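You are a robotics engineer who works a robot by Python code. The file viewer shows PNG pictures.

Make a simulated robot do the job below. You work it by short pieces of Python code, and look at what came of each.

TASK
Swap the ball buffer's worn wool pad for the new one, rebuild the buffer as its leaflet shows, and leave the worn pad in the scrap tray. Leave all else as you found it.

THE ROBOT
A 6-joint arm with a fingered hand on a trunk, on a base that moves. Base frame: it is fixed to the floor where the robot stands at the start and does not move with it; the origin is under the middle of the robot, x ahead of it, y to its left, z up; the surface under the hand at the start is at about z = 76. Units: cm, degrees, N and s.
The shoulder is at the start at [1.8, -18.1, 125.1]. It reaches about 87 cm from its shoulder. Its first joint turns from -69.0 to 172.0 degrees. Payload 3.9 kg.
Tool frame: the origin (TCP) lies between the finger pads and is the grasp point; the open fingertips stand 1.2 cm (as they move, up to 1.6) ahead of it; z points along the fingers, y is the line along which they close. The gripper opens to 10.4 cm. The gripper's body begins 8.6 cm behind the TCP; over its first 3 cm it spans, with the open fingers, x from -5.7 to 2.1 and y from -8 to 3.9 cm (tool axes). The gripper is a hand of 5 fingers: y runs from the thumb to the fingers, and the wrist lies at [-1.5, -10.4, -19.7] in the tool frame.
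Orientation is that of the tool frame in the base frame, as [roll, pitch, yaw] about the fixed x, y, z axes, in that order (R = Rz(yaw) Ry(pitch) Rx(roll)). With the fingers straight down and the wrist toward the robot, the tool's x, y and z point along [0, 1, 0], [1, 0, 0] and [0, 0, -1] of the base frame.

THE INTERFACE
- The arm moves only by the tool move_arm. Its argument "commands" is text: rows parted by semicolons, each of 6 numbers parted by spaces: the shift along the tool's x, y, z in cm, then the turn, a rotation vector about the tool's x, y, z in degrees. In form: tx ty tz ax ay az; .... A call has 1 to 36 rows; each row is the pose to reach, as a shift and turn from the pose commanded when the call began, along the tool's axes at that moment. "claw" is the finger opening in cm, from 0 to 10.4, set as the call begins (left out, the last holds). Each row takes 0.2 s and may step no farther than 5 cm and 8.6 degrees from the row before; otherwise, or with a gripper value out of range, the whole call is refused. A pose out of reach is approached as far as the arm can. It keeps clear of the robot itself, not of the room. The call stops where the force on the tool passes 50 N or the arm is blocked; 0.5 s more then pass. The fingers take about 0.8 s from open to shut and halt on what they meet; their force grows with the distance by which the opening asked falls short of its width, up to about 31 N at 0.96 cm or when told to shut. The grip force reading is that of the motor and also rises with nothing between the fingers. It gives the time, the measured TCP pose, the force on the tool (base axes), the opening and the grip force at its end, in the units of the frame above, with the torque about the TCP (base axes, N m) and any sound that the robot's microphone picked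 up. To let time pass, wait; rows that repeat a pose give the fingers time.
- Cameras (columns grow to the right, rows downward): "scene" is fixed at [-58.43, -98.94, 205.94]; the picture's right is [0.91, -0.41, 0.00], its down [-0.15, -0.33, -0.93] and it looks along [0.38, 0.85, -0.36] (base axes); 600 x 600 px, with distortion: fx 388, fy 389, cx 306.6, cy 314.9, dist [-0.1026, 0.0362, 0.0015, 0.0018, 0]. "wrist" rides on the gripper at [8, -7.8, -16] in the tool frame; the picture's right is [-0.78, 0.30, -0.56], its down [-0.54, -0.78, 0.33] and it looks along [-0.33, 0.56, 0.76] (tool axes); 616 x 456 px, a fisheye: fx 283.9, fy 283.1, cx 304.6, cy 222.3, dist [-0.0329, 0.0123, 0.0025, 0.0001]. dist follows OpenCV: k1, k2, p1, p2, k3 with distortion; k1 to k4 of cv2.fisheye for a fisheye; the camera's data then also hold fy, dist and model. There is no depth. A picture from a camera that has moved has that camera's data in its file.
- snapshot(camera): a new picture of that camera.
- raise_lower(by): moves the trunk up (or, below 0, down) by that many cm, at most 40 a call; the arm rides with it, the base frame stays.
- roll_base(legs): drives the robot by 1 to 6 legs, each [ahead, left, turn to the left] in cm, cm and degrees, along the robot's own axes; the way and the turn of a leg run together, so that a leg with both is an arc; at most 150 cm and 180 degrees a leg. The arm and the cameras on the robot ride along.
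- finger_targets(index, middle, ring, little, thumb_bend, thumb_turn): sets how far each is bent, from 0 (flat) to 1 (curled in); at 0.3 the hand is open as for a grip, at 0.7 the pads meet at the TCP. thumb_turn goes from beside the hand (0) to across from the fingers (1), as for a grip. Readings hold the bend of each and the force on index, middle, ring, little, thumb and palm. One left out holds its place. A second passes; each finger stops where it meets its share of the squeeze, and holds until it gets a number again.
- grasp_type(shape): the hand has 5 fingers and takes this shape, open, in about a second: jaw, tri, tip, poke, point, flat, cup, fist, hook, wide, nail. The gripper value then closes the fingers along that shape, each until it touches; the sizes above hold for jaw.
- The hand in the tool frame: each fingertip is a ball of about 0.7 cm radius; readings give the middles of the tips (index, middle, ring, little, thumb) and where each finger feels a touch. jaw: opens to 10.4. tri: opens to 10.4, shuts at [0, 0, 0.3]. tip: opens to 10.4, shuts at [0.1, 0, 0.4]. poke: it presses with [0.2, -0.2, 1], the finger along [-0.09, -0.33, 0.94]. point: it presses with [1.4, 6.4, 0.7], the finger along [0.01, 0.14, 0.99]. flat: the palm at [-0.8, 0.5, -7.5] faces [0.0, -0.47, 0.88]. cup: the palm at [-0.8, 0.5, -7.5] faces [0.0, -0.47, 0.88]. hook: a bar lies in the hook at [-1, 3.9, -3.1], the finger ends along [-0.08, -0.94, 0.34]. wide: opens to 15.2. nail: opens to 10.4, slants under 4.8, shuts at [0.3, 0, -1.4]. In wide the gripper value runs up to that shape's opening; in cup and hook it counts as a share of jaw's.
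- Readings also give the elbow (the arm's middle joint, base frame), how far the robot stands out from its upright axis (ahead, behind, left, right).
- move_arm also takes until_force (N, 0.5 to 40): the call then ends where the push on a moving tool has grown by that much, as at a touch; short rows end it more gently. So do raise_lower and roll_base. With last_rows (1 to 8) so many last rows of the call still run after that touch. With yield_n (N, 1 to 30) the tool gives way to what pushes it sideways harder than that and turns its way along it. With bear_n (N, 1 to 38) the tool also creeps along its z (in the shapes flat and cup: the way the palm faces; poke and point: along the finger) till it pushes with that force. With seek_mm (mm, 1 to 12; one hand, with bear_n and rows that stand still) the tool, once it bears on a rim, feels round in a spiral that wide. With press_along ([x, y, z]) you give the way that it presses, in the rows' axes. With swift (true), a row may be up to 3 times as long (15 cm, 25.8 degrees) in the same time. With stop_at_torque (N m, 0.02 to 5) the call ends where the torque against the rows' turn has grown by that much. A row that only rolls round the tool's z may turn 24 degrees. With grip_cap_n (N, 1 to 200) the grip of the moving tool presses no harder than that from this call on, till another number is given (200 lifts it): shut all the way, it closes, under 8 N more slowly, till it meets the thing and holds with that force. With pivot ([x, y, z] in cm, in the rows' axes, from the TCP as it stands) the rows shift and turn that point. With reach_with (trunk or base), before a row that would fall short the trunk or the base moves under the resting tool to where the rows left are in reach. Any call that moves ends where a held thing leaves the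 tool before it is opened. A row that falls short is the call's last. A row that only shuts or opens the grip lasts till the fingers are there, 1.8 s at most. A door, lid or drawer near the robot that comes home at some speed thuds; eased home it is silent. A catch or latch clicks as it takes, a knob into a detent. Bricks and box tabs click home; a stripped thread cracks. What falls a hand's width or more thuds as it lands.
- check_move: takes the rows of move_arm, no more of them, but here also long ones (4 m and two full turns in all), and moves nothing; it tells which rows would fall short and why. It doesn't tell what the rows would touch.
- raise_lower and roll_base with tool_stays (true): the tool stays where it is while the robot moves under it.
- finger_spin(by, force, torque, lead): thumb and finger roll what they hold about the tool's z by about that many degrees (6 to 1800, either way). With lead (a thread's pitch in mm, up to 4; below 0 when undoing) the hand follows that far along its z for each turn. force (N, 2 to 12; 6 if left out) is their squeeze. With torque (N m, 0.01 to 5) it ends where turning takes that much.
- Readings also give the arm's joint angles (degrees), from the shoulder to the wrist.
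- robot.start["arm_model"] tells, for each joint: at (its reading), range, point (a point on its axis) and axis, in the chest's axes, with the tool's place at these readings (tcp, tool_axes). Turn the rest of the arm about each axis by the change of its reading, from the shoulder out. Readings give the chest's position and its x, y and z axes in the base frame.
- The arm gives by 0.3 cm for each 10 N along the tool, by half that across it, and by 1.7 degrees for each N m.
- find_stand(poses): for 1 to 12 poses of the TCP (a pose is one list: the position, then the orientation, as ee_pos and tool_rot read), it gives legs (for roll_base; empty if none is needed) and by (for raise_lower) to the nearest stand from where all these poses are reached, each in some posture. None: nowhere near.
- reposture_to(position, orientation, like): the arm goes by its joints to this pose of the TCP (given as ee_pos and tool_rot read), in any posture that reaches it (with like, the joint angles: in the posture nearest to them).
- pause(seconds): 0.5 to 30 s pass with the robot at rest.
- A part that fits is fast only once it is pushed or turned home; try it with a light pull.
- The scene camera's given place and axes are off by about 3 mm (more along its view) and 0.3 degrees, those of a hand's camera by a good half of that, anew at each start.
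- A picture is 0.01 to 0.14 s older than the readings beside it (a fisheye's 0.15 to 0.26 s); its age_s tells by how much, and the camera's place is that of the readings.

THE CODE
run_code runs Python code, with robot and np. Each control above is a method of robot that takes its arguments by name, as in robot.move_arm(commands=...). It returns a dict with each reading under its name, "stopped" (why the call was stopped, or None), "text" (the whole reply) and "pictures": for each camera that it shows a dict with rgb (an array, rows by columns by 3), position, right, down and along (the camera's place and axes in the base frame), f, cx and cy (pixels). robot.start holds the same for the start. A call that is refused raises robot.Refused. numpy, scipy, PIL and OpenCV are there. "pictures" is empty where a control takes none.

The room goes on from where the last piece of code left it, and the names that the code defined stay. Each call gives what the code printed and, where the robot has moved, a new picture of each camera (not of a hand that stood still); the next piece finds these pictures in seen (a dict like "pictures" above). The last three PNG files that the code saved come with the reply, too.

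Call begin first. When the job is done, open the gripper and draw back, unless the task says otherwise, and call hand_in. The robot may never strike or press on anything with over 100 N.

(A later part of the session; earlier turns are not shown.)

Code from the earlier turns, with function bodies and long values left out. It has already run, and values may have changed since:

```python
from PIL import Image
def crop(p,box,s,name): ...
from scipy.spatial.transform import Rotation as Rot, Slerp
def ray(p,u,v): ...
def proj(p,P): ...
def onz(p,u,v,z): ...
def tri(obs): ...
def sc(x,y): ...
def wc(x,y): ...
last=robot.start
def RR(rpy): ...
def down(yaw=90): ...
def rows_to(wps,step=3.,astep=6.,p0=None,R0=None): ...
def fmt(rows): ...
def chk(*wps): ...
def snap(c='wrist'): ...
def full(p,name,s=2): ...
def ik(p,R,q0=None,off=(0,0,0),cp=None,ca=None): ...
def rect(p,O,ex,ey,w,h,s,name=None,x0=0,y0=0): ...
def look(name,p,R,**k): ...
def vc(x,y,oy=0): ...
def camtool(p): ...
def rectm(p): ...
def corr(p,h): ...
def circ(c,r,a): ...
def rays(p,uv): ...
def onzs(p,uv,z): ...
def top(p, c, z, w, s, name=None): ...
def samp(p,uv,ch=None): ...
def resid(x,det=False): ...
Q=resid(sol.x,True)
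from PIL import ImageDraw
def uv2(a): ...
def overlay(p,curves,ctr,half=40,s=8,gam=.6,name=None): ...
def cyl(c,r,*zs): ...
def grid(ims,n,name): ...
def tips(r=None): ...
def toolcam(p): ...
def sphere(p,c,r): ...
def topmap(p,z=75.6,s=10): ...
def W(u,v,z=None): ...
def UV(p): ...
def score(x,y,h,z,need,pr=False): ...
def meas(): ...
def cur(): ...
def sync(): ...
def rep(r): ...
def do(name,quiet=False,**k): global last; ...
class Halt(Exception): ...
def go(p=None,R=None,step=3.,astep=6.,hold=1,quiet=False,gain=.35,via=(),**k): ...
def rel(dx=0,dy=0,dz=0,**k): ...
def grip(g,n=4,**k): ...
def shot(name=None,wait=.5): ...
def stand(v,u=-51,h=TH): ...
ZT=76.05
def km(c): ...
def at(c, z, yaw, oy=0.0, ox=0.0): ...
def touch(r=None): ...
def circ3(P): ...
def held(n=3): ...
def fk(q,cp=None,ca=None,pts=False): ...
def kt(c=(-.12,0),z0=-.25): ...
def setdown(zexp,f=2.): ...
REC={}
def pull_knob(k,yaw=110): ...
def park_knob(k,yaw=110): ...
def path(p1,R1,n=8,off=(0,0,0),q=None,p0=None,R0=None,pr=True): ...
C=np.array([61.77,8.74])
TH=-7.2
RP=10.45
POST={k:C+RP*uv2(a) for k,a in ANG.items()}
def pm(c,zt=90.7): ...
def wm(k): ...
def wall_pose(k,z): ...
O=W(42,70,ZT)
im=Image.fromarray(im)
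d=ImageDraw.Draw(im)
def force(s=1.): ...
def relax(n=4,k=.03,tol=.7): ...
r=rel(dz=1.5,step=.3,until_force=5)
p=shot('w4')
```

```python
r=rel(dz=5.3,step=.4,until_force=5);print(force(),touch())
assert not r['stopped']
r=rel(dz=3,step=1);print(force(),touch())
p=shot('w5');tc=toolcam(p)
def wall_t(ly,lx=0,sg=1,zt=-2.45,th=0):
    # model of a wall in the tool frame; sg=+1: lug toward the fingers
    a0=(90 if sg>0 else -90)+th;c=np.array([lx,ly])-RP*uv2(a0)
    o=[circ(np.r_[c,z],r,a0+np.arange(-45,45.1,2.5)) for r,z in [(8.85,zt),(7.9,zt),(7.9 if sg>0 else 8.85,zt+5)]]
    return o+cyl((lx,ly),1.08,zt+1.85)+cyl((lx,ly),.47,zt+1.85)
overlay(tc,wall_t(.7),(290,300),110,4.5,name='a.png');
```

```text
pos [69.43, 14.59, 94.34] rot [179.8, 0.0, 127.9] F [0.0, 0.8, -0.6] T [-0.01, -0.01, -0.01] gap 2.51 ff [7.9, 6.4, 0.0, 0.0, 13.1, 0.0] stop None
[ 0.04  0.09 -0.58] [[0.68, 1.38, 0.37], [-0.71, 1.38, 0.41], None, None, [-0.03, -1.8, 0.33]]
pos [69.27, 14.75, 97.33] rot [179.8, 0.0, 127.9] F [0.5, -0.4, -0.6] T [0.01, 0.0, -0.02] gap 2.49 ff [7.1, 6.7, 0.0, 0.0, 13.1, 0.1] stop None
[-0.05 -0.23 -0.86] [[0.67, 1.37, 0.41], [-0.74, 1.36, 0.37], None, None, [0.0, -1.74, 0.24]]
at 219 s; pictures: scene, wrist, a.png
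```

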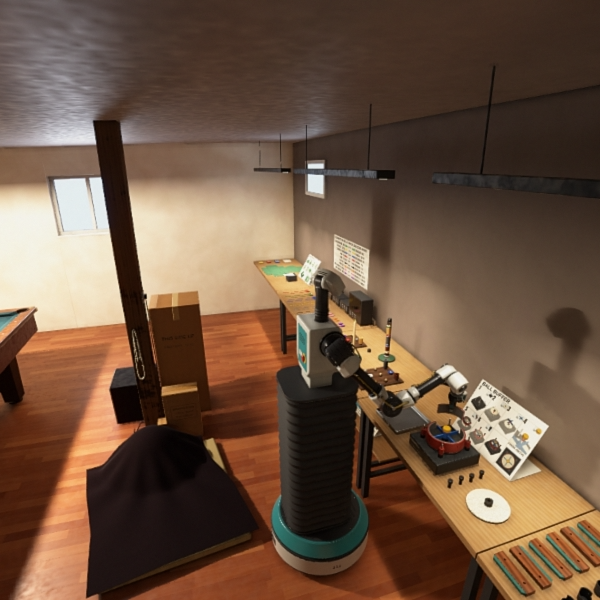

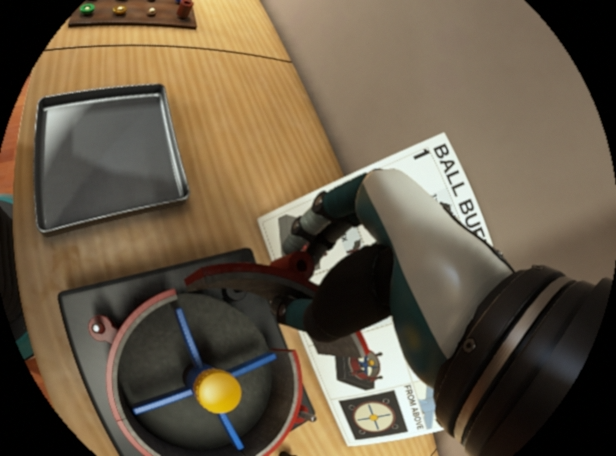

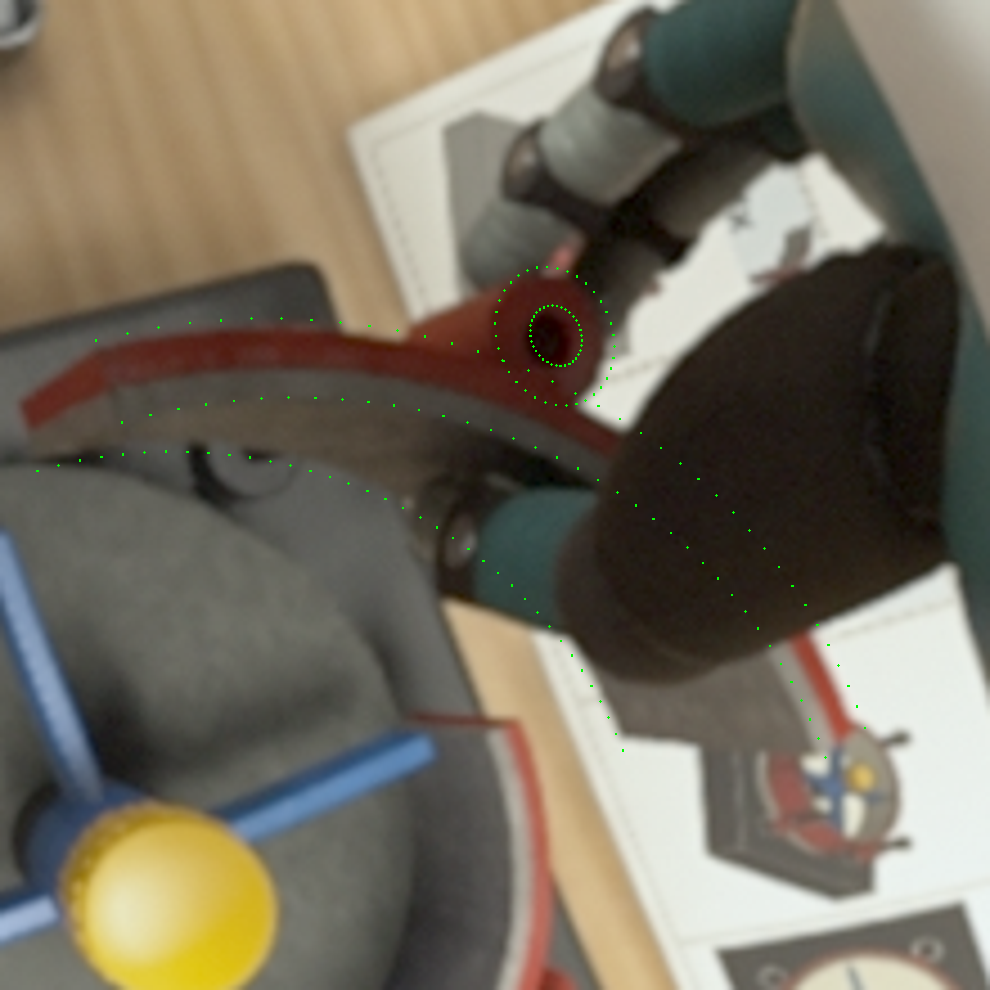

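```python
def chest(v,z,u=-51):
    ca=Rot.from_euler('z',TH,degrees=True).as_matrix();return W(u-2.5,v,z),ca
WP={'FL':((16.5,31),90),'FR':((16.5,50),90),'NL':((1,51),90),'NR':((-11,51),90)}
for k,(uv,yaw) in WP.items():
  for v in (uv[1]+20,uv[1]+26):
    for z in (118,125,132):
        cp,ca=chest(v,z)
        print(k,v,z,*[(q.round().tolist(),round(e,1)) for q,e in [ik(at(W(*uv),zz,yaw,.6 if k[0]=='F' else -.6),down(yaw),q0=[30,10,0,70,10,-65,0],cp=cp,ca=ca) for zz in (78.6,90)]])
```

```text
FL 51 118 ([43.0, -1.0, 0.0, 58.0, 4.0, -64.0, -7.0], np.float64(0.0)) ([49.0, -1.0, 0.0, 69.0, 3.0, -81.0, -6.0], np.float64(0.0))
FL 51 125 ([44.0, -1.0, 0.0, 43.0, 4.0, -50.0, -8.0], np.float64(0.0)) ([44.0, -1.0, 0.0, 64.0, 3.0, -71.0, -7.0], np.float64(0.0))
FL 51 132 ([53.0, -1.0, 0.0, 12.0, 7.0, -28.0, -12.0], np.float64(0.8)) ([43.0, -1.0, 0.0, 54.0, 4.0, -60.0, -8.0], np.float64(0.0))
FL 57 118 ([44.0, 5.0, 0.0, 56.0, 11.0, -64.0, -11.0], np.float64(0.0)) ([49.0, 6.0, 0.0, 68.0, 11.0, -81.0, -9.0], np.float64(0.0))
FL 57 125 ([46.0, 5.0, 0.0, 40.0, 12.0, -50.0, -14.0], np.float64(0.0)) ([45.0, 6.0, 0.0, 62.0, 11.0, -71.0, -10.0], np.float64(0.0))
FL 57 132 ([53.0, 4.0, 0.0, 13.0, 17.0, -30.0, -21.0], np.float64(1.4)) ([44.0, 5.0, 0.0, 51.0, 11.0, -59.0, -12.0], np.float64(0.0))
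FR 70 118 ([43.0, -1.0, 0.0, 58.0, 4.0, -64.0, -7.0], np.float64(0.0)) ([49.0, -1.0, 0.0, 69.0, 3.0, -81.0, -6.0], np.float64(0.0))
FR 70 125 ([44.0, -1.0, 0.0, 43.0, 4.0, -50.0, -8.0], np.float64(0.0)) ([44.0, -1.0, 0.0, 64.0, 3.0, -71.0, -7.0], np.float64(0.0))
FR 70 132 ([53.0, -1.0, 0.0, 12.0, 7.0, -28.0, -12.0], np.float64(0.8)) ([43.0, -1.0, 0.0, 54.0, 4.0, -60.0, -8.0], np.float64(0.0))
FR 76 118 ([44.0, 5.0, 0.0, 56.0, 11.0, -64.0, -11.0], np.float64(0.0)) ([49.0, 6.0, 0.0, 68.0, 11.0, -81.0, -9.0], np.float64(0.0))
FR 76 125 ([46.0, 5.0, 0.0, 40.0, 12.0, -50.0, -14.0], np.float64(0.0)) ([45.0, 6.0, 0.0, 62.0, 11.0, -71.0, -10.0], np.float64(0.0))
FR 76 132 ([53.0, 4.0, 0.0, 13.0, 17.0, -30.0, -21.0], np.float64(1.4)) ([44.0, 5.0, 0.0, 51.0, 11.0, -59.0, -12.0], np.float64(0.0))
NL 71 118 ([17.0, -2.0, 0.0, 101.0, 2.0, -81.0, -7.0], np.float64(0.0)) ([27.0, -3.0, 0.0, 110.0, 2.0, -100.0, -6.0], np.float64(0.0))
NL 71 125 ([14.0, -2.0, 0.0, 91.0, 3.0, -68.0, -7.0], np.float64(0.0)) ([20.0, -2.0, 0.0, 105.0, 2.0, -88.0, -6.0], np.float64(0.0))
NL 71 132 ([13.0, -2.0, 0.0, 79.0, 4.0, -56.0, -8.0], np.float64(0.0)) ([15.0, -2.0, 0.0, 98.0, 3.0, -76.0, -7.0], np.float64(0.0))
NL 77 118 ([16.0, 9.0, 0.0, 100.0, 13.0, -80.0, -5.0], np.float64(0.0)) ([26.0, 11.0, 0.0, 110.0, 15.0, -98.0, -1.0], np.float64(0.0))
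NL 77 125 ([14.0, 8.0, 0.0, 91.0, 12.0, -68.0, -7.0], np.float64(0.0)) ([19.0, 10.0, 0.0, 105.0, 14.0, -87.0, -3.0], np.float64(0.0))
NL 77 132 ([14.0, 6.0, 0.0, 78.0, 13.0, -55.0, -10.0], np.float64(0.0)) ([15.0, 9.0, 0.0, 97.0, 13.0, -75.0, -6.0], np.float64(0.0))
NR 71 118 ([-2.0, -4.0, 0.0, 125.0, 2.0, -86.0, -8.0], np.float64(0.0)) ([12.0, -5.0, 0.0, 135.0, 0.0, -110.0, -8.0], np.float64(0.0))
NR 71 125 ([-7.0, -3.0, 0.0, 115.0, 2.0, -72.0, -8.0], np.float64(0.0)) ([2.0, -4.0, 0.0, 130.0, 1.0, -95.0, -8.0], np.float64(0.0))
NR 71 132 ([-8.0, -2.0, 0.0, 103.0, 3.0, -59.0, -9.0], np.float64(0.0)) ([-4.0, -4.0, 0.0, 122.0, 2.0, -81.0, -8.0], np.float64(0.0))
NR 77 118 ([-5.0, 15.0, 0.0, 125.0, 16.0, -82.0, 3.0], np.float64(0.0)) ([6.0, 23.0, 0.0, 137.0, 25.0, -102.0, 12.0], np.float64(0.0))
NR 77 125 ([-8.0, 12.0, 0.0, 115.0, 14.0, -69.0, -2.0], np.float64(0.0)) ([-2.0, 18.0, 0.0, 130.0, 18.0, -89.0, 6.0], np.float64(0.0))
NR 77 132 ([-8.0, 9.0, 0.0, 103.0, 13.0, -57.0, -6.0], np.float64(0.0)) ([-6.0, 14.0, 0.0, 121.0, 15.0, -77.0, 1.0], np.float64(0.0))
at 219 s; pictures: none, as the robot has not moved
```

```python
def trunk(z,stay=False):
    d=z-last['chest position'][2]
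    if abs(d)>1: do('raise_lower',by=float(d),tool_stays=stay,quiet=True)
    if last['stopped']: raise Halt(last['stopped'])
def park_wall(k):
    uv,yaw=WP[k];oy=.6 if k[0]=='F' else -.6
    go(at(W(*uv),cur()[0][2],yaw,oy),down(yaw),step=2,astep=4,quiet=True)
    go(at(W(*uv),80.5,yaw,oy),down(yaw),step=1.5,until_force=4);assert not last['stopped']
    setdown(78.55,2.5);print(touch(),last['finger forces'])
stand(55)
trunk(124);print(last['ee_pos'],touch())
park_wall('FL')
p=shot('w6');overlay(toolcam(p),wall_t(.6),(290,300),110,4.5,name='a.png');
```

```text
base [17.69, 69.08, -7.0] tcp [72.28, 37.31, 97.3] None
[72.15, 37.18, 89.28] [[0.79, 1.38, 0.4], [-0.69, 1.41, 0.36], None, None, [-0.02, -1.79, 0.34]]
pos [81.58, 37.57, 80.55] rot [179.7, -0.1, 89.9] F [0.6, 0.8, -1.3] T [-0.03, -0.01, 0.03] gap 2.57 ff [7.7, 6.0, 0.1, 0.1, 13.0, 0.0] stop None
   >> stopped in row 6: the force on the tool changed by as much as was asked; the commanded pose now lies on the row's line, as far along as the tool got
pos [81.51, 37.56, 78.74] rot [180.0, -0.1, 89.9] F [-0.28, -0.06, 0.95] T [-0.03, 0.01, -0.01] gap 2.58 ff [7.4, 6.4, 0.0, 0.0, 12.9, 0.1] stop None
[[0.77, 1.43, 0.45], [-0.7, 1.4, 0.37], None, None, [-0.08, -1.68, 0.3]] [7.4, 6.4, 0.0, 0.0, 12.9, 0.1]
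at 234 s; pictures: scene, wrist, a.png
```

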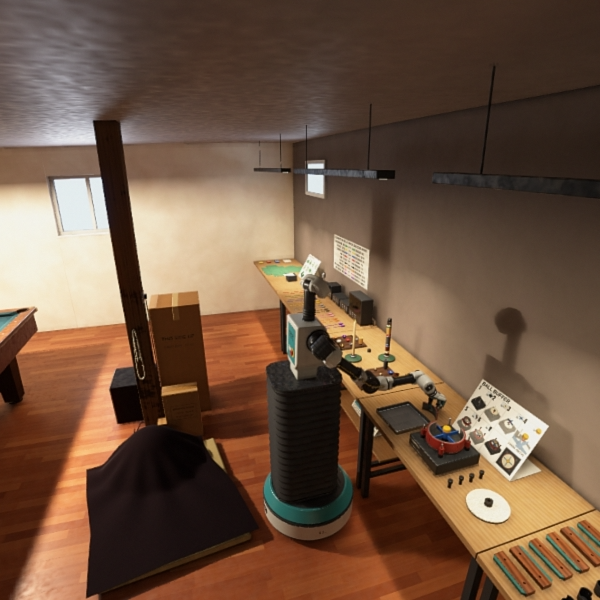

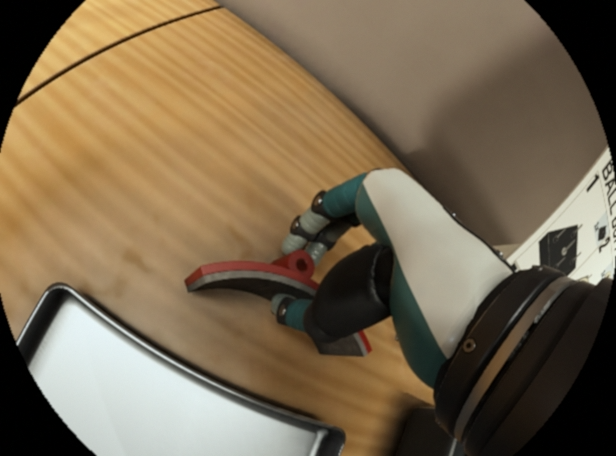

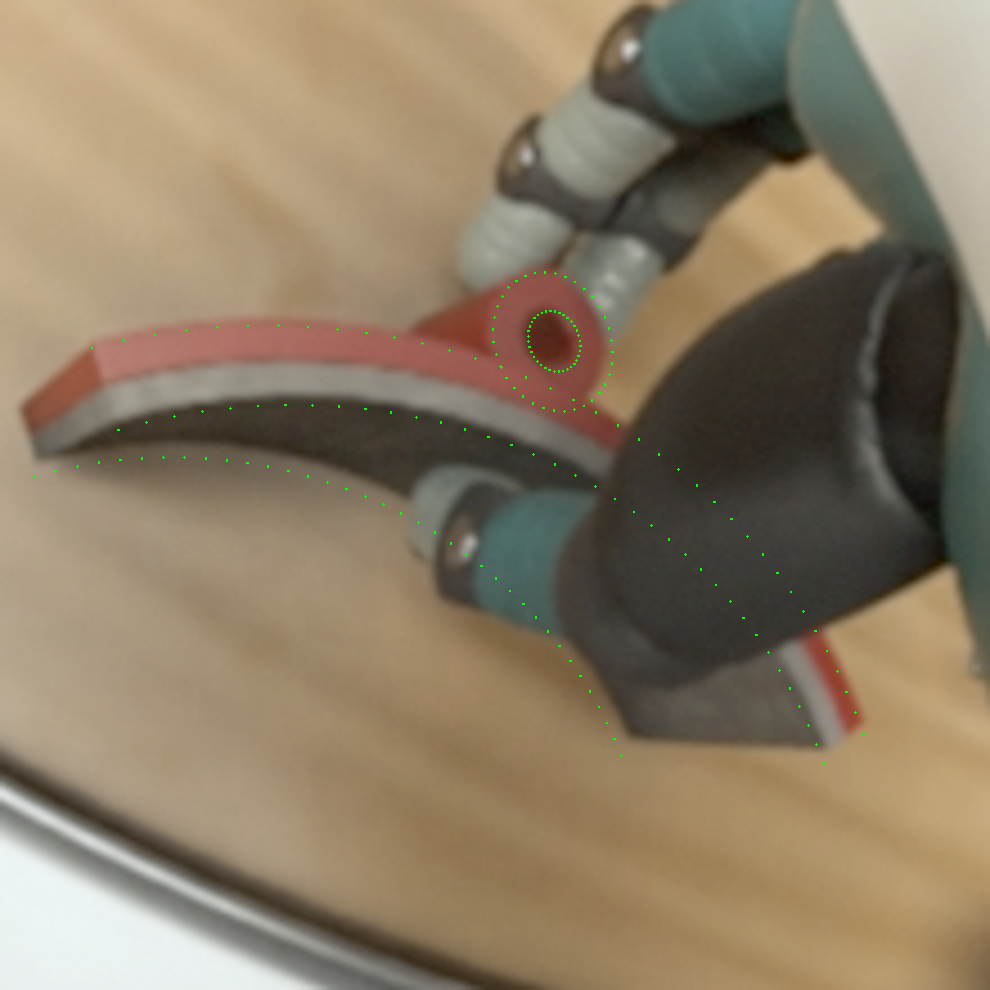

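```python
def release_wall(k):
    REC['w'+k].update(park=meas(),ptouch=touch())
    grip(0,n=2,grip_cap_n=3,quiet=True);grip(5,n=3,quiet=True)
    p=shot('pw'+k);overlay(toolcam(p),wall_t(.6) if k[0]=='F' else wall_t(-.6,sg=-1),(290,280),120,4,name='a.png')
    rel(dz=8,step=1.5,quiet=True)
release_wall('FL')
rel(dz=3,quiet=True)
trunk(131)
print(last['ee_pos'])
def wall_pose(k,z):
    yaw={'FL':127.8,'NR':127.8,'NL':37.8,'FR':37.8}[k];oy=.62 if k[0]=='F' else -.75
    return at(POST[k],z,yaw,oy),down(yaw)
for k in ('FR','NL','NR'):
  for v in (15,22,34,40,46):
    cp,ca=chest(v,131)
    print(k,v,*[(q.round().tolist(),round(float(e),1)) for q,e in [ik(*wall_pose(k,zz),q0=[30,10,0,70,10,-65,0],cp=cp,ca=ca) for zz in (87.5,97)]])
```

```text
[81.49, 37.6, 96.58]
FR 15 ([27.0, -9.0, 0.0, 69.0, -36.0, -73.0, 51.0], 0.0) ([32.0, -11.0, 0.0, 81.0, -36.0, -86.0, 43.0], 0.0)
FR 22 ([28.0, -1.0, 0.0, 71.0, -27.0, -72.0, 48.0], 0.0) ([32.0, -1.0, 0.0, 82.0, -26.0, -86.0, 41.0], 0.0)
FR 34 ([30.0, 13.0, 0.0, 65.0, -13.0, -67.0, 43.0], 0.0) ([33.0, 15.0, 0.0, 77.0, -10.0, -82.0, 39.0], 0.0)
FR 40 ([33.0, 19.0, 0.0, 58.0, -6.0, -62.0, 40.0], 0.0) ([35.0, 22.0, 0.0, 72.0, -3.0, -78.0, 37.0], 0.0)
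FR 46 ([38.0, 24.0, 0.0, 46.0, -1.0, -55.0, 35.0], 0.0) ([39.0, 28.0, 0.0, 62.0, 3.0, -72.0, 33.0], 0.0)
NL 15 ([10.0, -23.0, 0.0, 90.0, -43.0, -76.0, 45.0], 7.4) ([18.0, -23.0, 0.0, 101.0, -40.0, -94.0, 35.0], 9.2)
NL 22 ([5.0, -23.0, 0.0, 97.0, -47.0, -75.0, 43.0], 1.9) ([14.0, -23.0, 0.0, 108.0, -44.0, -91.0, 32.0], 3.8)
NL 34 ([4.0, -5.0, 0.0, 104.0, -30.0, -80.0, 42.0], 0.0) ([12.0, -6.0, 0.0, 114.0, -31.0, -96.0, 33.0], 0.0)
NL 40 ([3.0, 7.0, 0.0, 104.0, -19.0, -81.0, 45.0], 0.0) ([10.0, 9.0, 0.0, 115.0, -17.0, -98.0, 39.0], 0.0)
NL 46 ([3.0, 19.0, 0.0, 102.0, -8.0, -79.0, 48.0], 0.0) ([8.0, 24.0, 0.0, 113.0, -3.0, -95.0, 46.0], 0.0)
NR 15 ([5.0, 16.0, 0.0, 109.0, 40.0, -84.0, -36.0], 0.0) ([11.0, 20.0, 0.0, 120.0, 45.0, -96.0, -24.0], 0.0)
NR 22 ([4.0, 30.0, 0.0, 105.0, 53.0, -77.0, -36.0], 0.0) ([8.0, 39.0, 0.0, 116.0, 61.0, -84.0, -24.0], 0.0)
NR 34 ([7.0, 46.0, 0.0, 90.0, 73.0, -71.0, -48.0], 0.0) ([6.0, 58.0, 0.0, 100.0, 82.0, -72.0, -37.0], 0.0)
NR 40 ([12.0, 49.0, 0.0, 77.0, 79.0, -73.0, -59.0], 0.0) ([10.0, 61.0, 0.0, 89.0, 87.0, -74.0, -48.0], 0.0)
NR 46 ([23.0, 49.0, 0.0, 58.0, 79.0, -78.0, -72.0], 0.0) ([20.0, 59.0, 0.0, 73.0, 87.0, -81.0, -59.0], 0.0)
at 241 s; pictures: scene, wrist, a.png
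```

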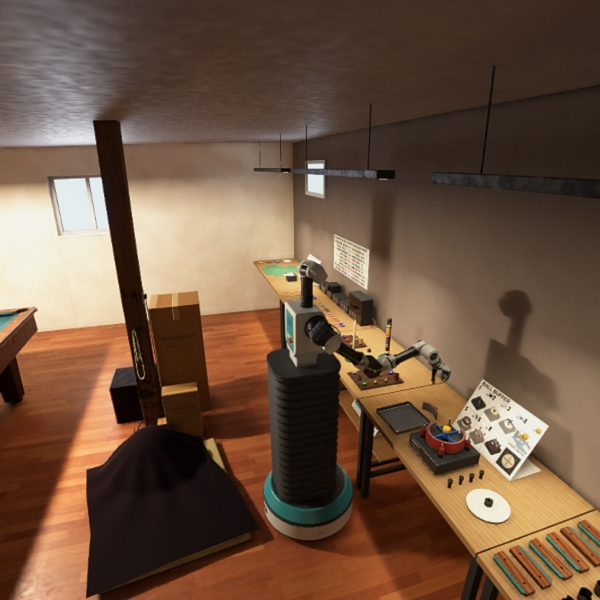

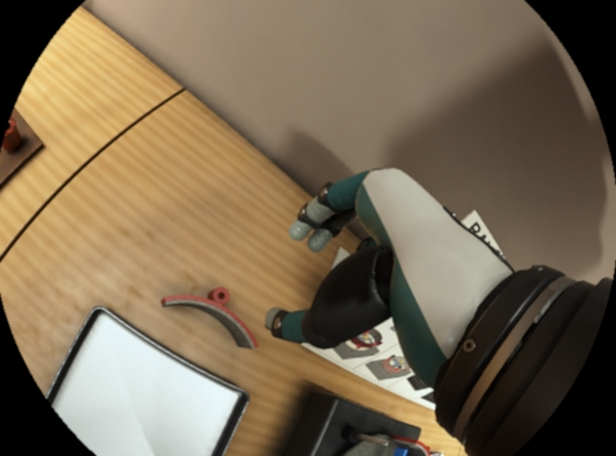

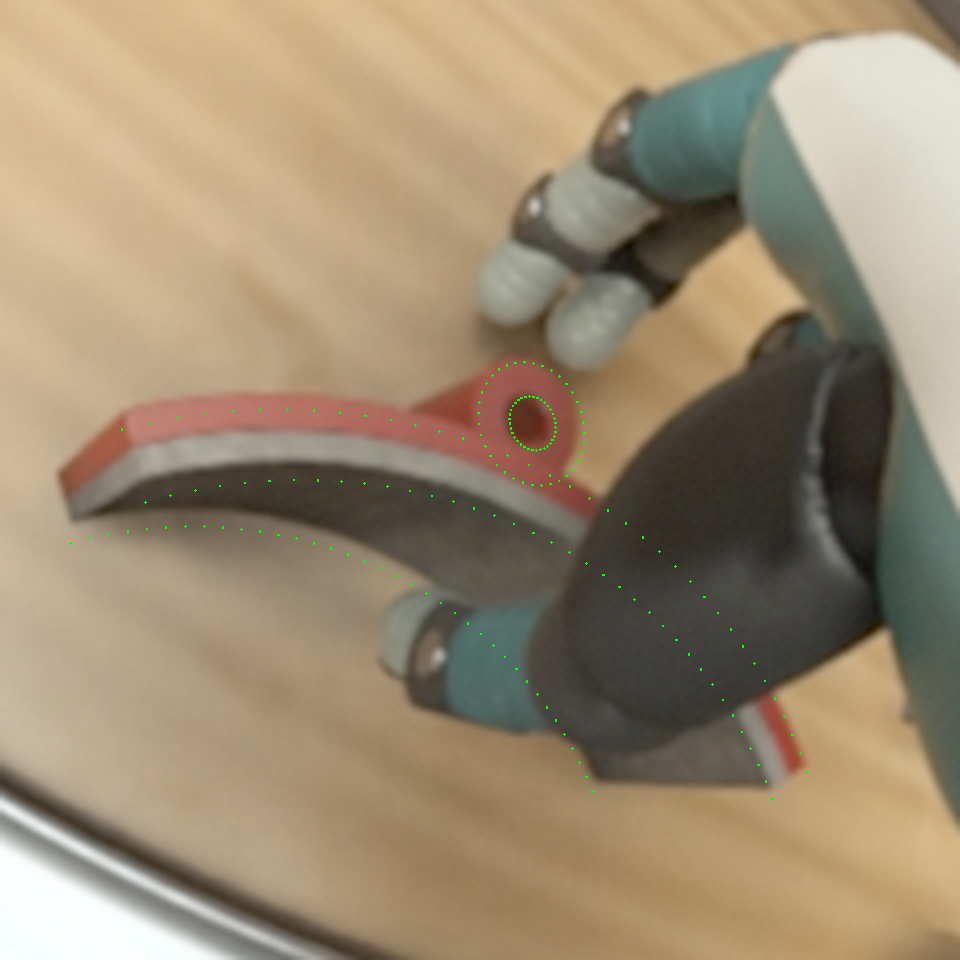

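```python
WST={'FL':32,'FR':34,'NL':41,'NR':22}
def take_wall(k):
    P,R=wall_pose(k,97);v=WST[k]
    vb=UV(last['robot x, y, heading'])[1]
    go(P+np.r_[(vb-v)*uv2(TH+90),0],R,claw=5.4,step=2,quiet=True)
    stand(v)
    go(*wall_pose(k,94),quiet=True)
    r=go(*wall_pose(k,87.55),step=.7,until_force=4);assert not r['stopped']
    grip(0,n=6,grip_cap_n=14,quiet=True)
    print(force(),touch(),last['finger forces'])
    REC['w'+k]=dict(tcp=cur()[0],touch=touch())
def lift_wall(k):
    r=rel(dz=6.6,step=.35,until_force=5);assert not r['stopped']
    r=rel(dz=3,step=1,quiet=True);print(force(),touch())
    p=shot('hw'+k);overlay(toolcam(p),wall_t(.6) if k[0]=='F' else wall_t(-.6,sg=-1),(290,280),120,4,name='a.png')
take_wall('FR')
```

```text
base [15.33, 49.36, -6.7] tcp [68.07, 1.16, 97.47] None
pos [67.85, 1.0, 87.42] rot [179.8, -0.5, 37.9] F [0.2, 0.5, 1.1] T [-0.01, 0.0, -0.02] gap 5.32 ff [0.0, 0.0, 0.1, 0.0, 0.0, 0.0] stop None
[-1.76  1.68  0.  ] [[0.65, 1.38, 0.31], [-0.73, 1.4, 0.3], None, None, [-0.01, -1.8, 0.31]] [6.9, 5.5, 0.0, 0.0, 14.6, 0.1]
at 254 s; pictures: scene, wrist
```

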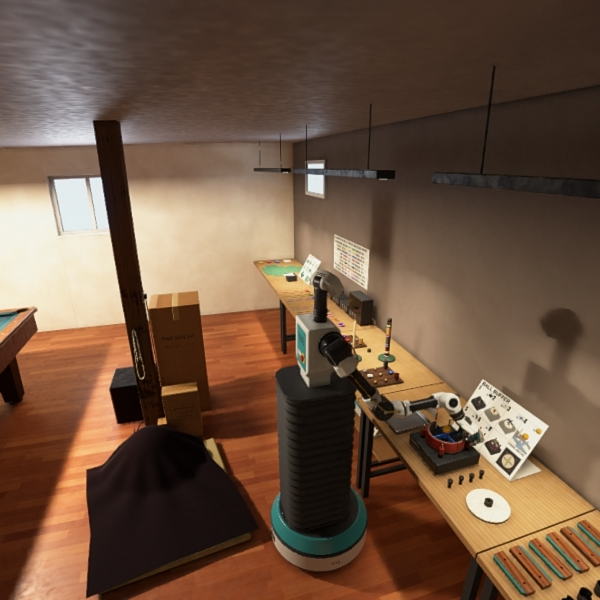

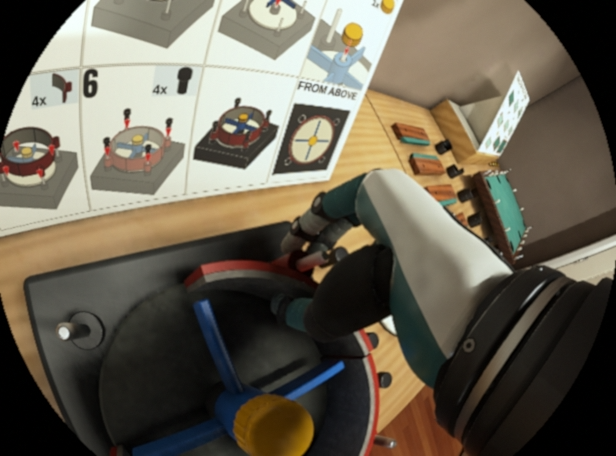

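```python
rel(-.06,.06,0,quiet=True,gain=.1);print(force())
lift_wall('FR')
```

```text
[-2.19  1.64 -0.06]
pos [67.84, 0.98, 93.97] rot [179.8, -0.5, 37.9] F [0.3, -0.3, -0.7] T [0.02, -0.01, 0.01] gap 2.54 ff [8.6, 6.0, 0.1, 0.0, 14.3, 0.0] stop None
[ 0.1   0.02 -0.77] [[0.78, 1.44, 0.49], [-0.64, 1.46, 0.39], None, None, [0.07, -1.78, 0.3]]
at 262 s; pictures: scene, wrist, a.png
```

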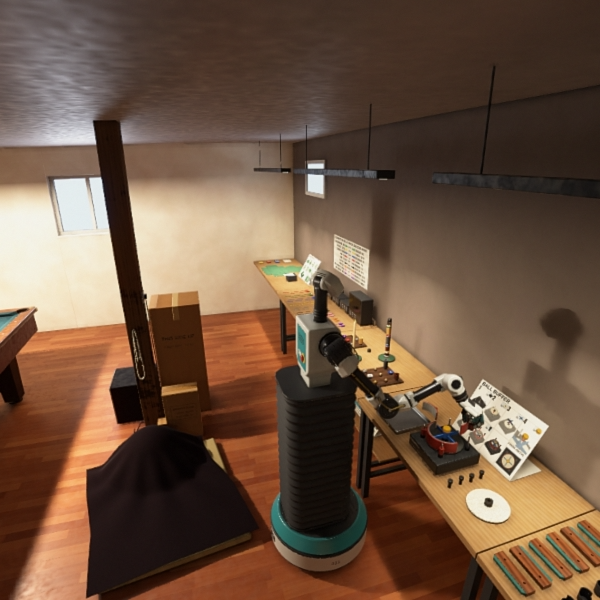

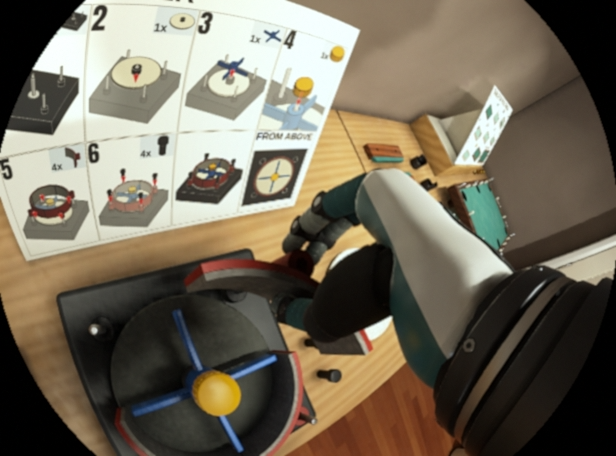

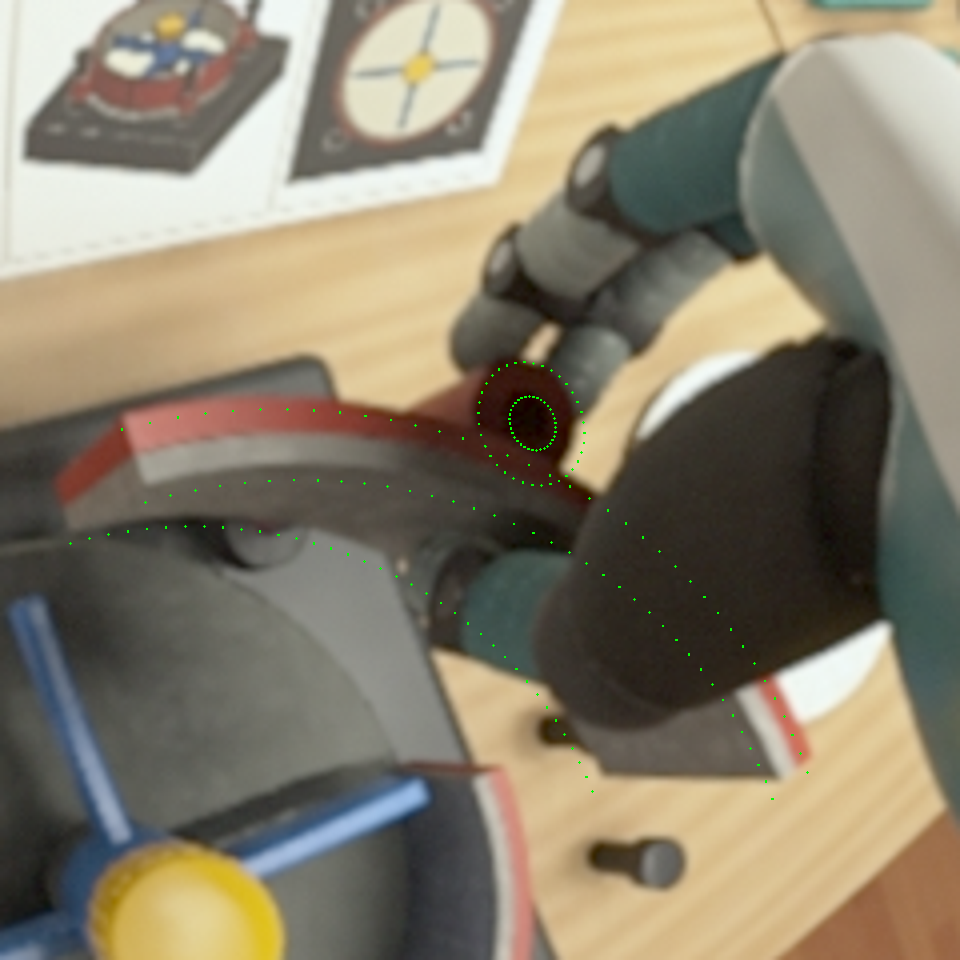

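```python
def carry_wall(k,dv=24,z=124):
    uv,yaw=WP[k];vb=UV(last['robot x, y, heading'])[1]
    go(W(min(max(uv[0],-4),7),vb-dv,97),down(yaw),step=2,astep=4,quiet=True)
    stand(uv[1]+dv)
    trunk(z);print(last['ee_pos'],touch())
    park_wall(k)
    assert abs(last['ee_pos'][2]-78.65)<.35
    release_wall(k)
carry_wall('FR')
```

```text
base [20.45, 88.41, -6.7] tcp [75.41, 57.79, 97.07] None
[75.46, 57.87, 89.93] [[0.7, 1.39, 0.38], [-0.59, 1.54, 0.45], None, None, [0.09, -1.83, 0.33]]
pos [83.73, 56.25, 80.44] rot [-180.0, 0.1, 89.9] F [0.3, 0.0, -0.4] T [0.0, -0.02, -0.04] gap 2.44 ff [8.2, 5.4, 0.0, 0.1, 13.6, 0.0] stop None
   >> stopped in row 9: the force on the tool changed by as much as was asked; the commanded pose now lies on the row's line, as far along as the tool got
pos [83.73, 56.23, 78.56] rot [-179.9, 0.1, 89.9] F [0.54, -0.03, 0.85] T [0.0, 0.03, -0.01] gap 2.46 ff [8.5, 5.6, 0.1, 0.0, 13.6, 0.1] stop None
[[0.83, 1.5, 0.36], [-0.71, 1.47, 0.31], None, None, [0.05, -1.8, 0.28]] [8.5, 5.6, 0.1, 0.0, 13.6, 0.1]
at 285 s; pictures: scene, wrist, a.png
```

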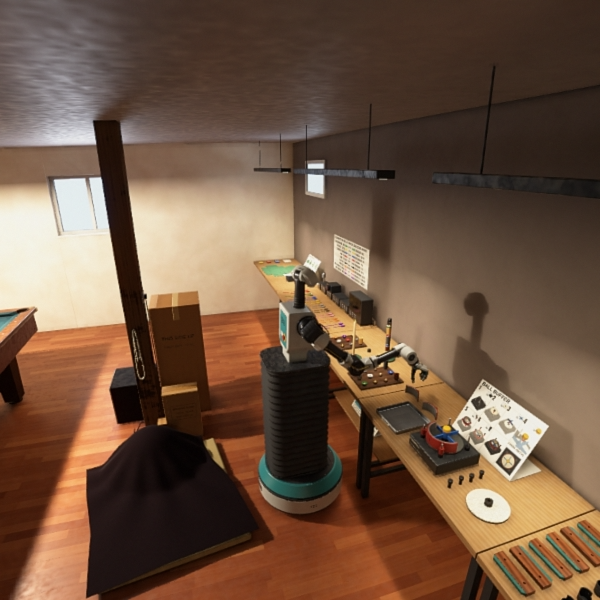

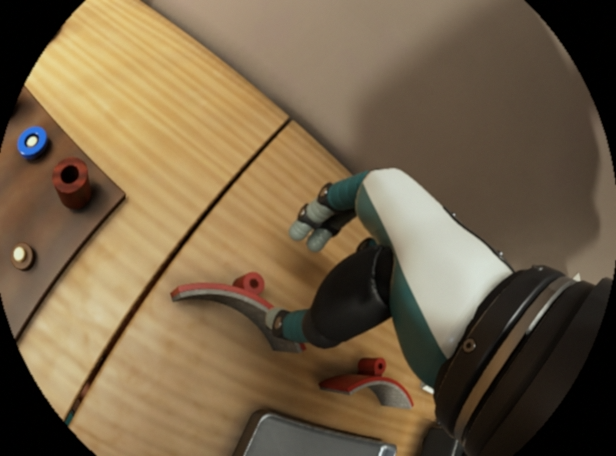

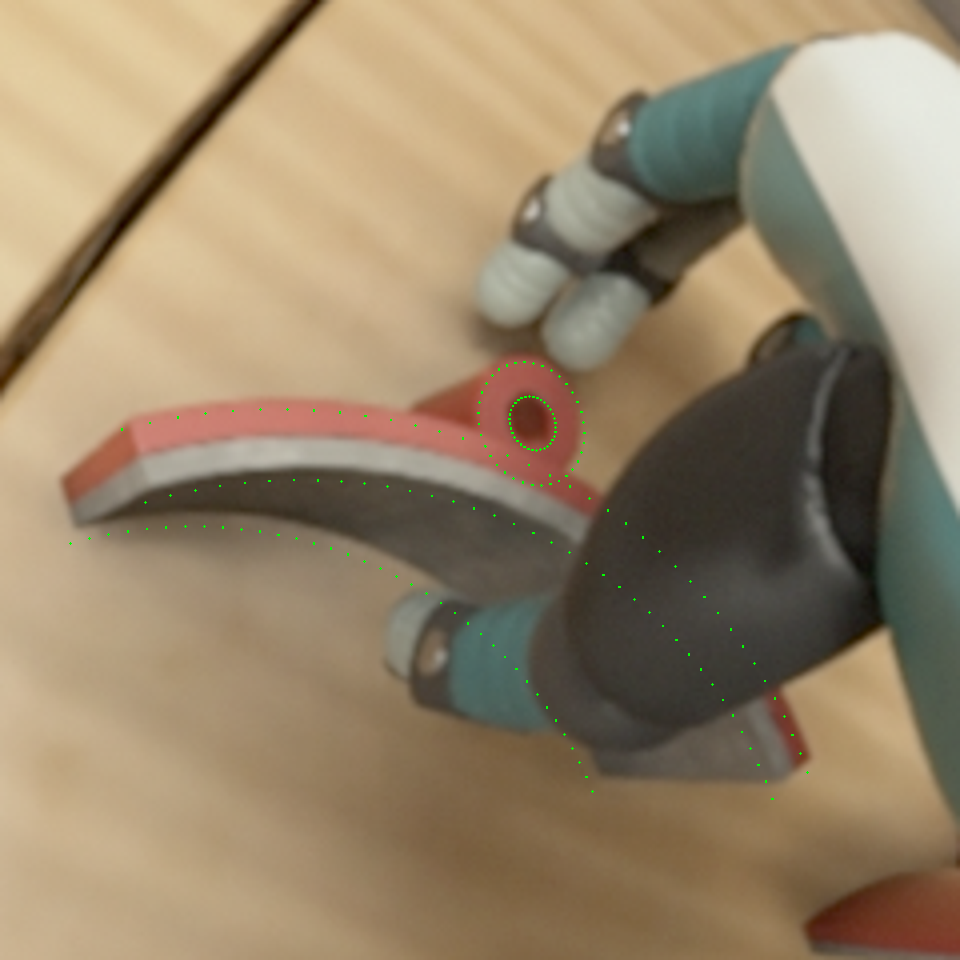

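```python
rel(dz=3,quiet=True);trunk(131)
take_wall('NL')
p=shot('gNL');overlay(toolcam(p),wall_t(-.75,sg=-1),(290,260),120,4,name='a.png');
```

```text
base [16.82, 55.99, -6.5] tcp [56.01, 16.66, 97.22] None
pos [55.73, 16.49, 87.53] rot [180.0, -0.3, 37.7] F [-0.4, -0.9, -0.5] T [-0.02, 0.04, 0.01] gap 5.2 ff [0.0, 0.1, 0.0, 0.1, 0.0, 0.1] stop None
[ 0.06 -1.41 -0.13] [[0.87, 1.76, 0.47], [-0.87, 1.84, 0.44], None, None, [0.18, -1.78, 0.32]] [5.7, 4.9, 0.0, 0.0, 8.9, 0.0]
at 302 s; pictures: scene, wrist, a.png
```

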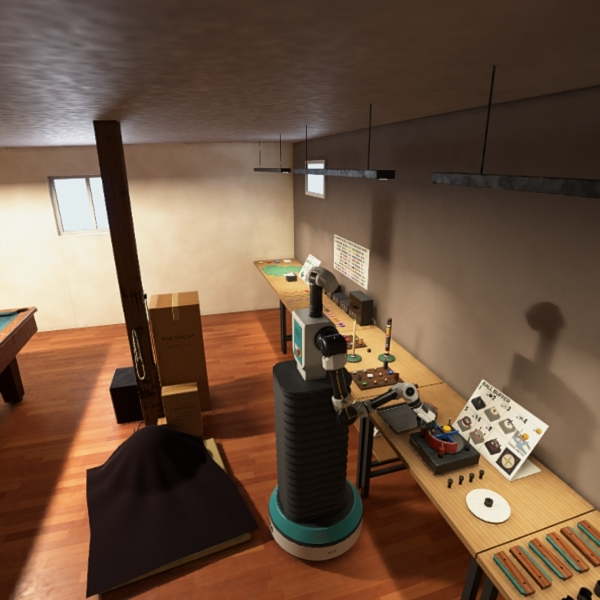

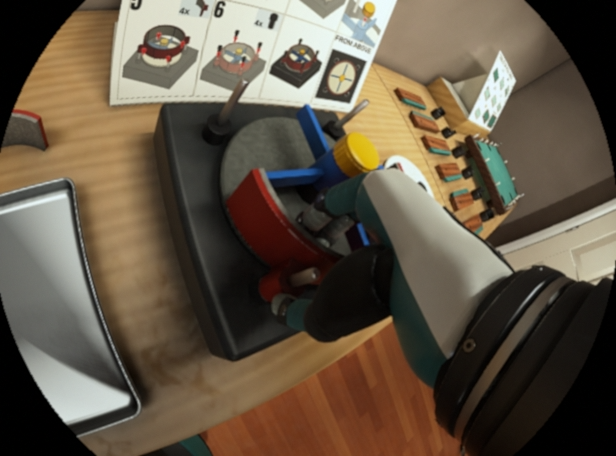

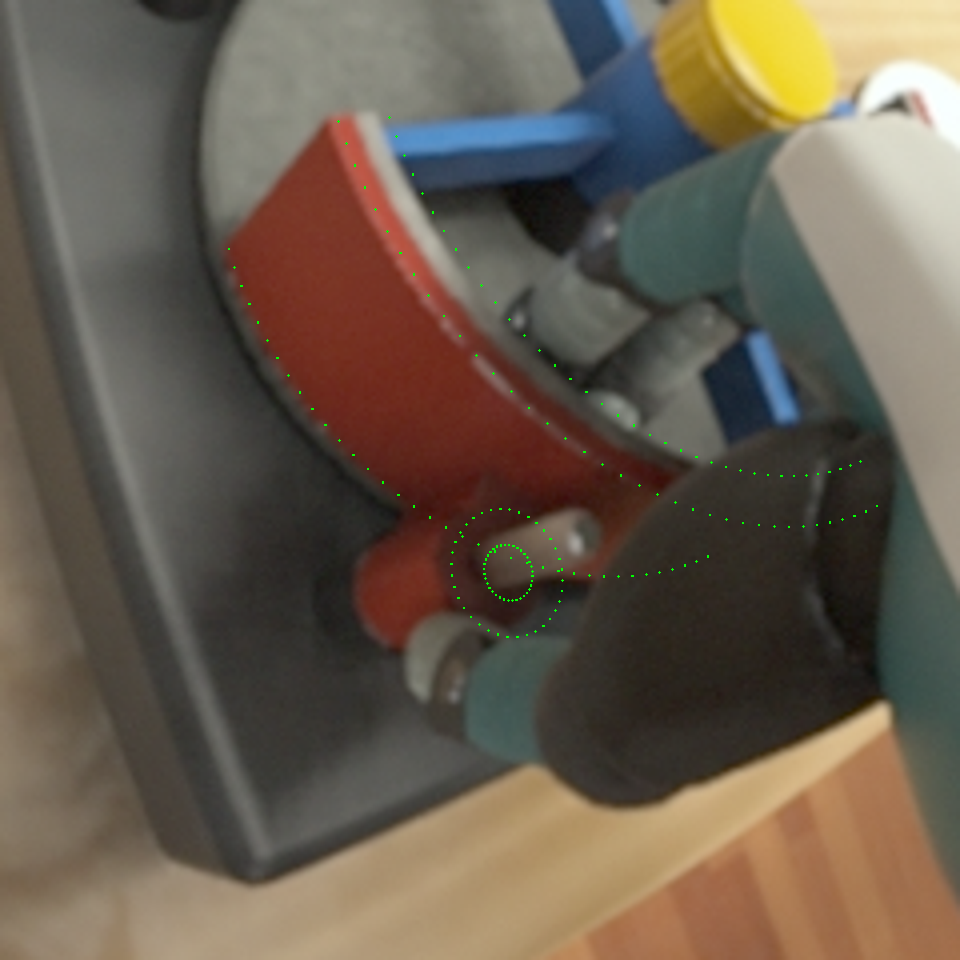

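```python
lift_wall('NL');print(last['finger forces'])
```

```text
pos [55.86, 16.47, 94.21] rot [-179.7, -0.1, 37.7] F [0.2, -0.7, -1.2] T [0.0, -0.01, 0.05] gap 2.99 ff [7.4, 5.1, 0.1, 0.1, 12.0, 0.0] stop None
[-0.19  0.13 -0.72] [[0.84, 1.76, 0.47], [-0.78, 1.63, 0.3], None, None, [0.26, -1.82, 0.39]]
[7.7, 5.6, 0.0, 0.0, 12.8, 0.0]
at 309 s; pictures: scene, wrist, a.png
```

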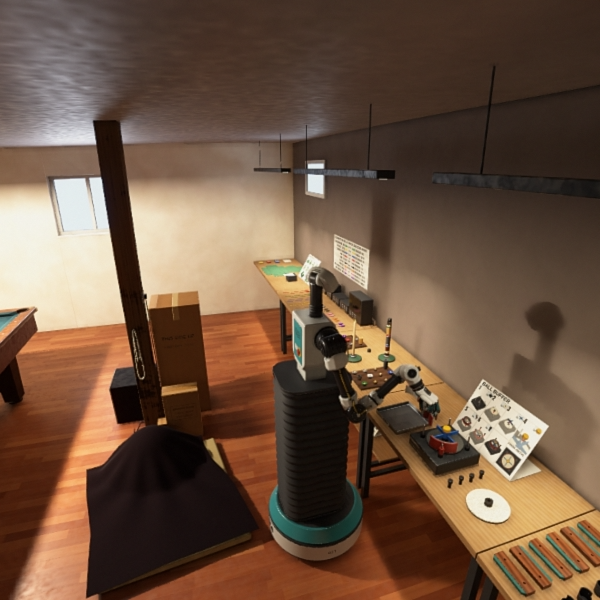

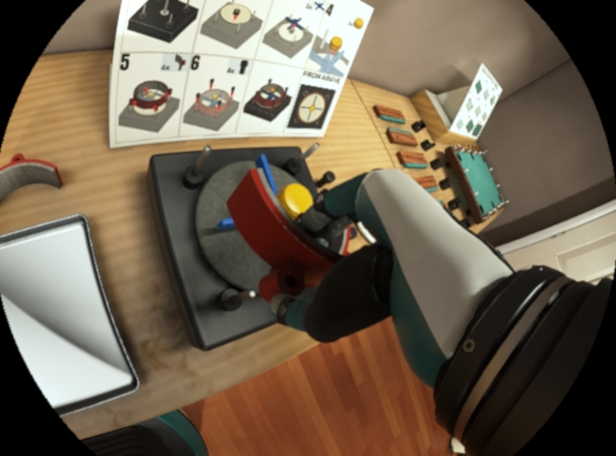

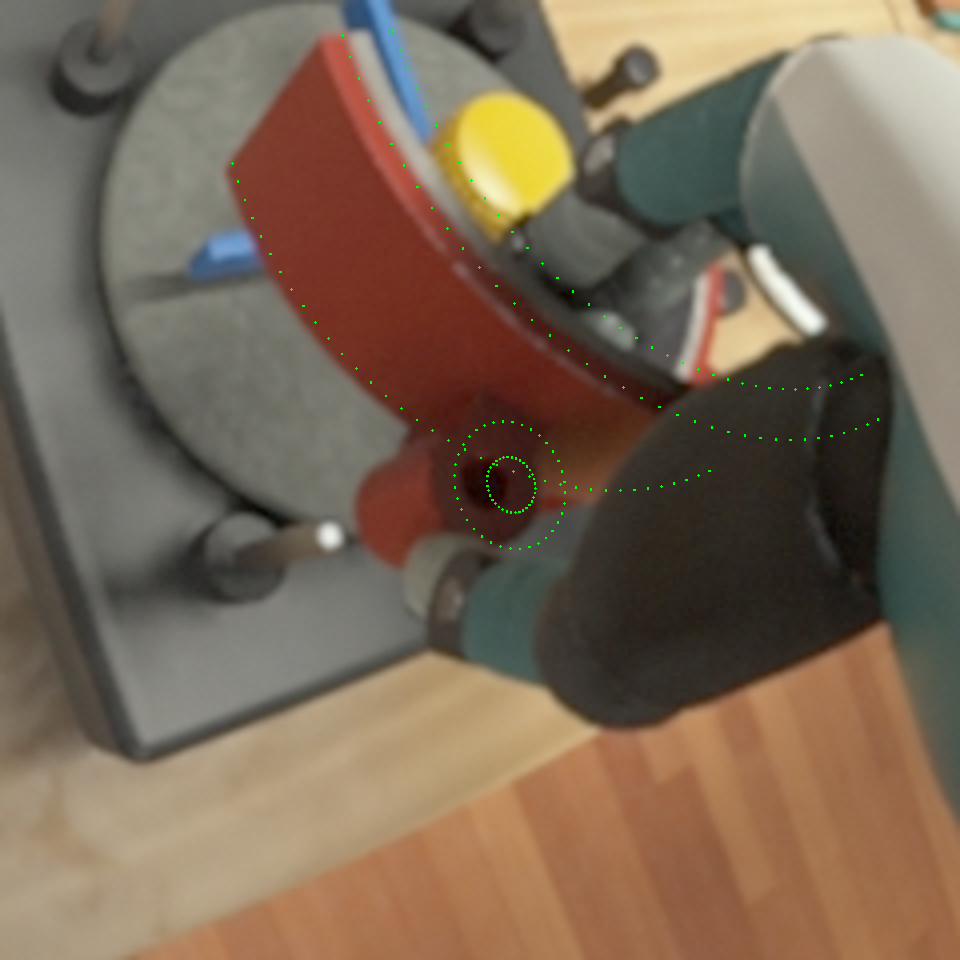

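```python
carry_wall('NL',z=127)
```

```text
base [20.36, 89.02, -6.6] tcp [68.83, 59.51, 97.09] None
[68.72, 59.47, 92.96] [[0.84, 1.8, 0.31], [-0.9, 1.68, 0.33], None, None, [0.22, -1.75, 0.29]]
pos [69.83, 59.27, 80.49] rot [179.9, 0.2, 90.0] F [0.4, -0.1, -0.2] T [-0.02, 0.01, -0.02] gap 2.89 ff [6.3, 3.3, 0.1, 0.1, 9.2, 0.0] stop None
   >> stopped in row 7: the force on the tool changed by as much as was asked; the commanded pose now lies on the row's line, as far along as the tool got
pos [69.73, 59.23, 78.74] rot [-179.9, -0.2, 90.0] F [0.16, 0.38, 0.51] T [0.01, -0.06, 0.0] gap 2.84 ff [5.9, 3.9, 0.0, 0.0, 9.1, 0.0] stop None
[[0.89, 1.66, 0.43], [-0.77, 1.72, 0.34], None, None, [0.21, -1.79, 0.38]] [5.9, 3.9, 0.0, 0.0, 9.1, 0.0]
at 331 s; pictures: scene, wrist, a.png
```

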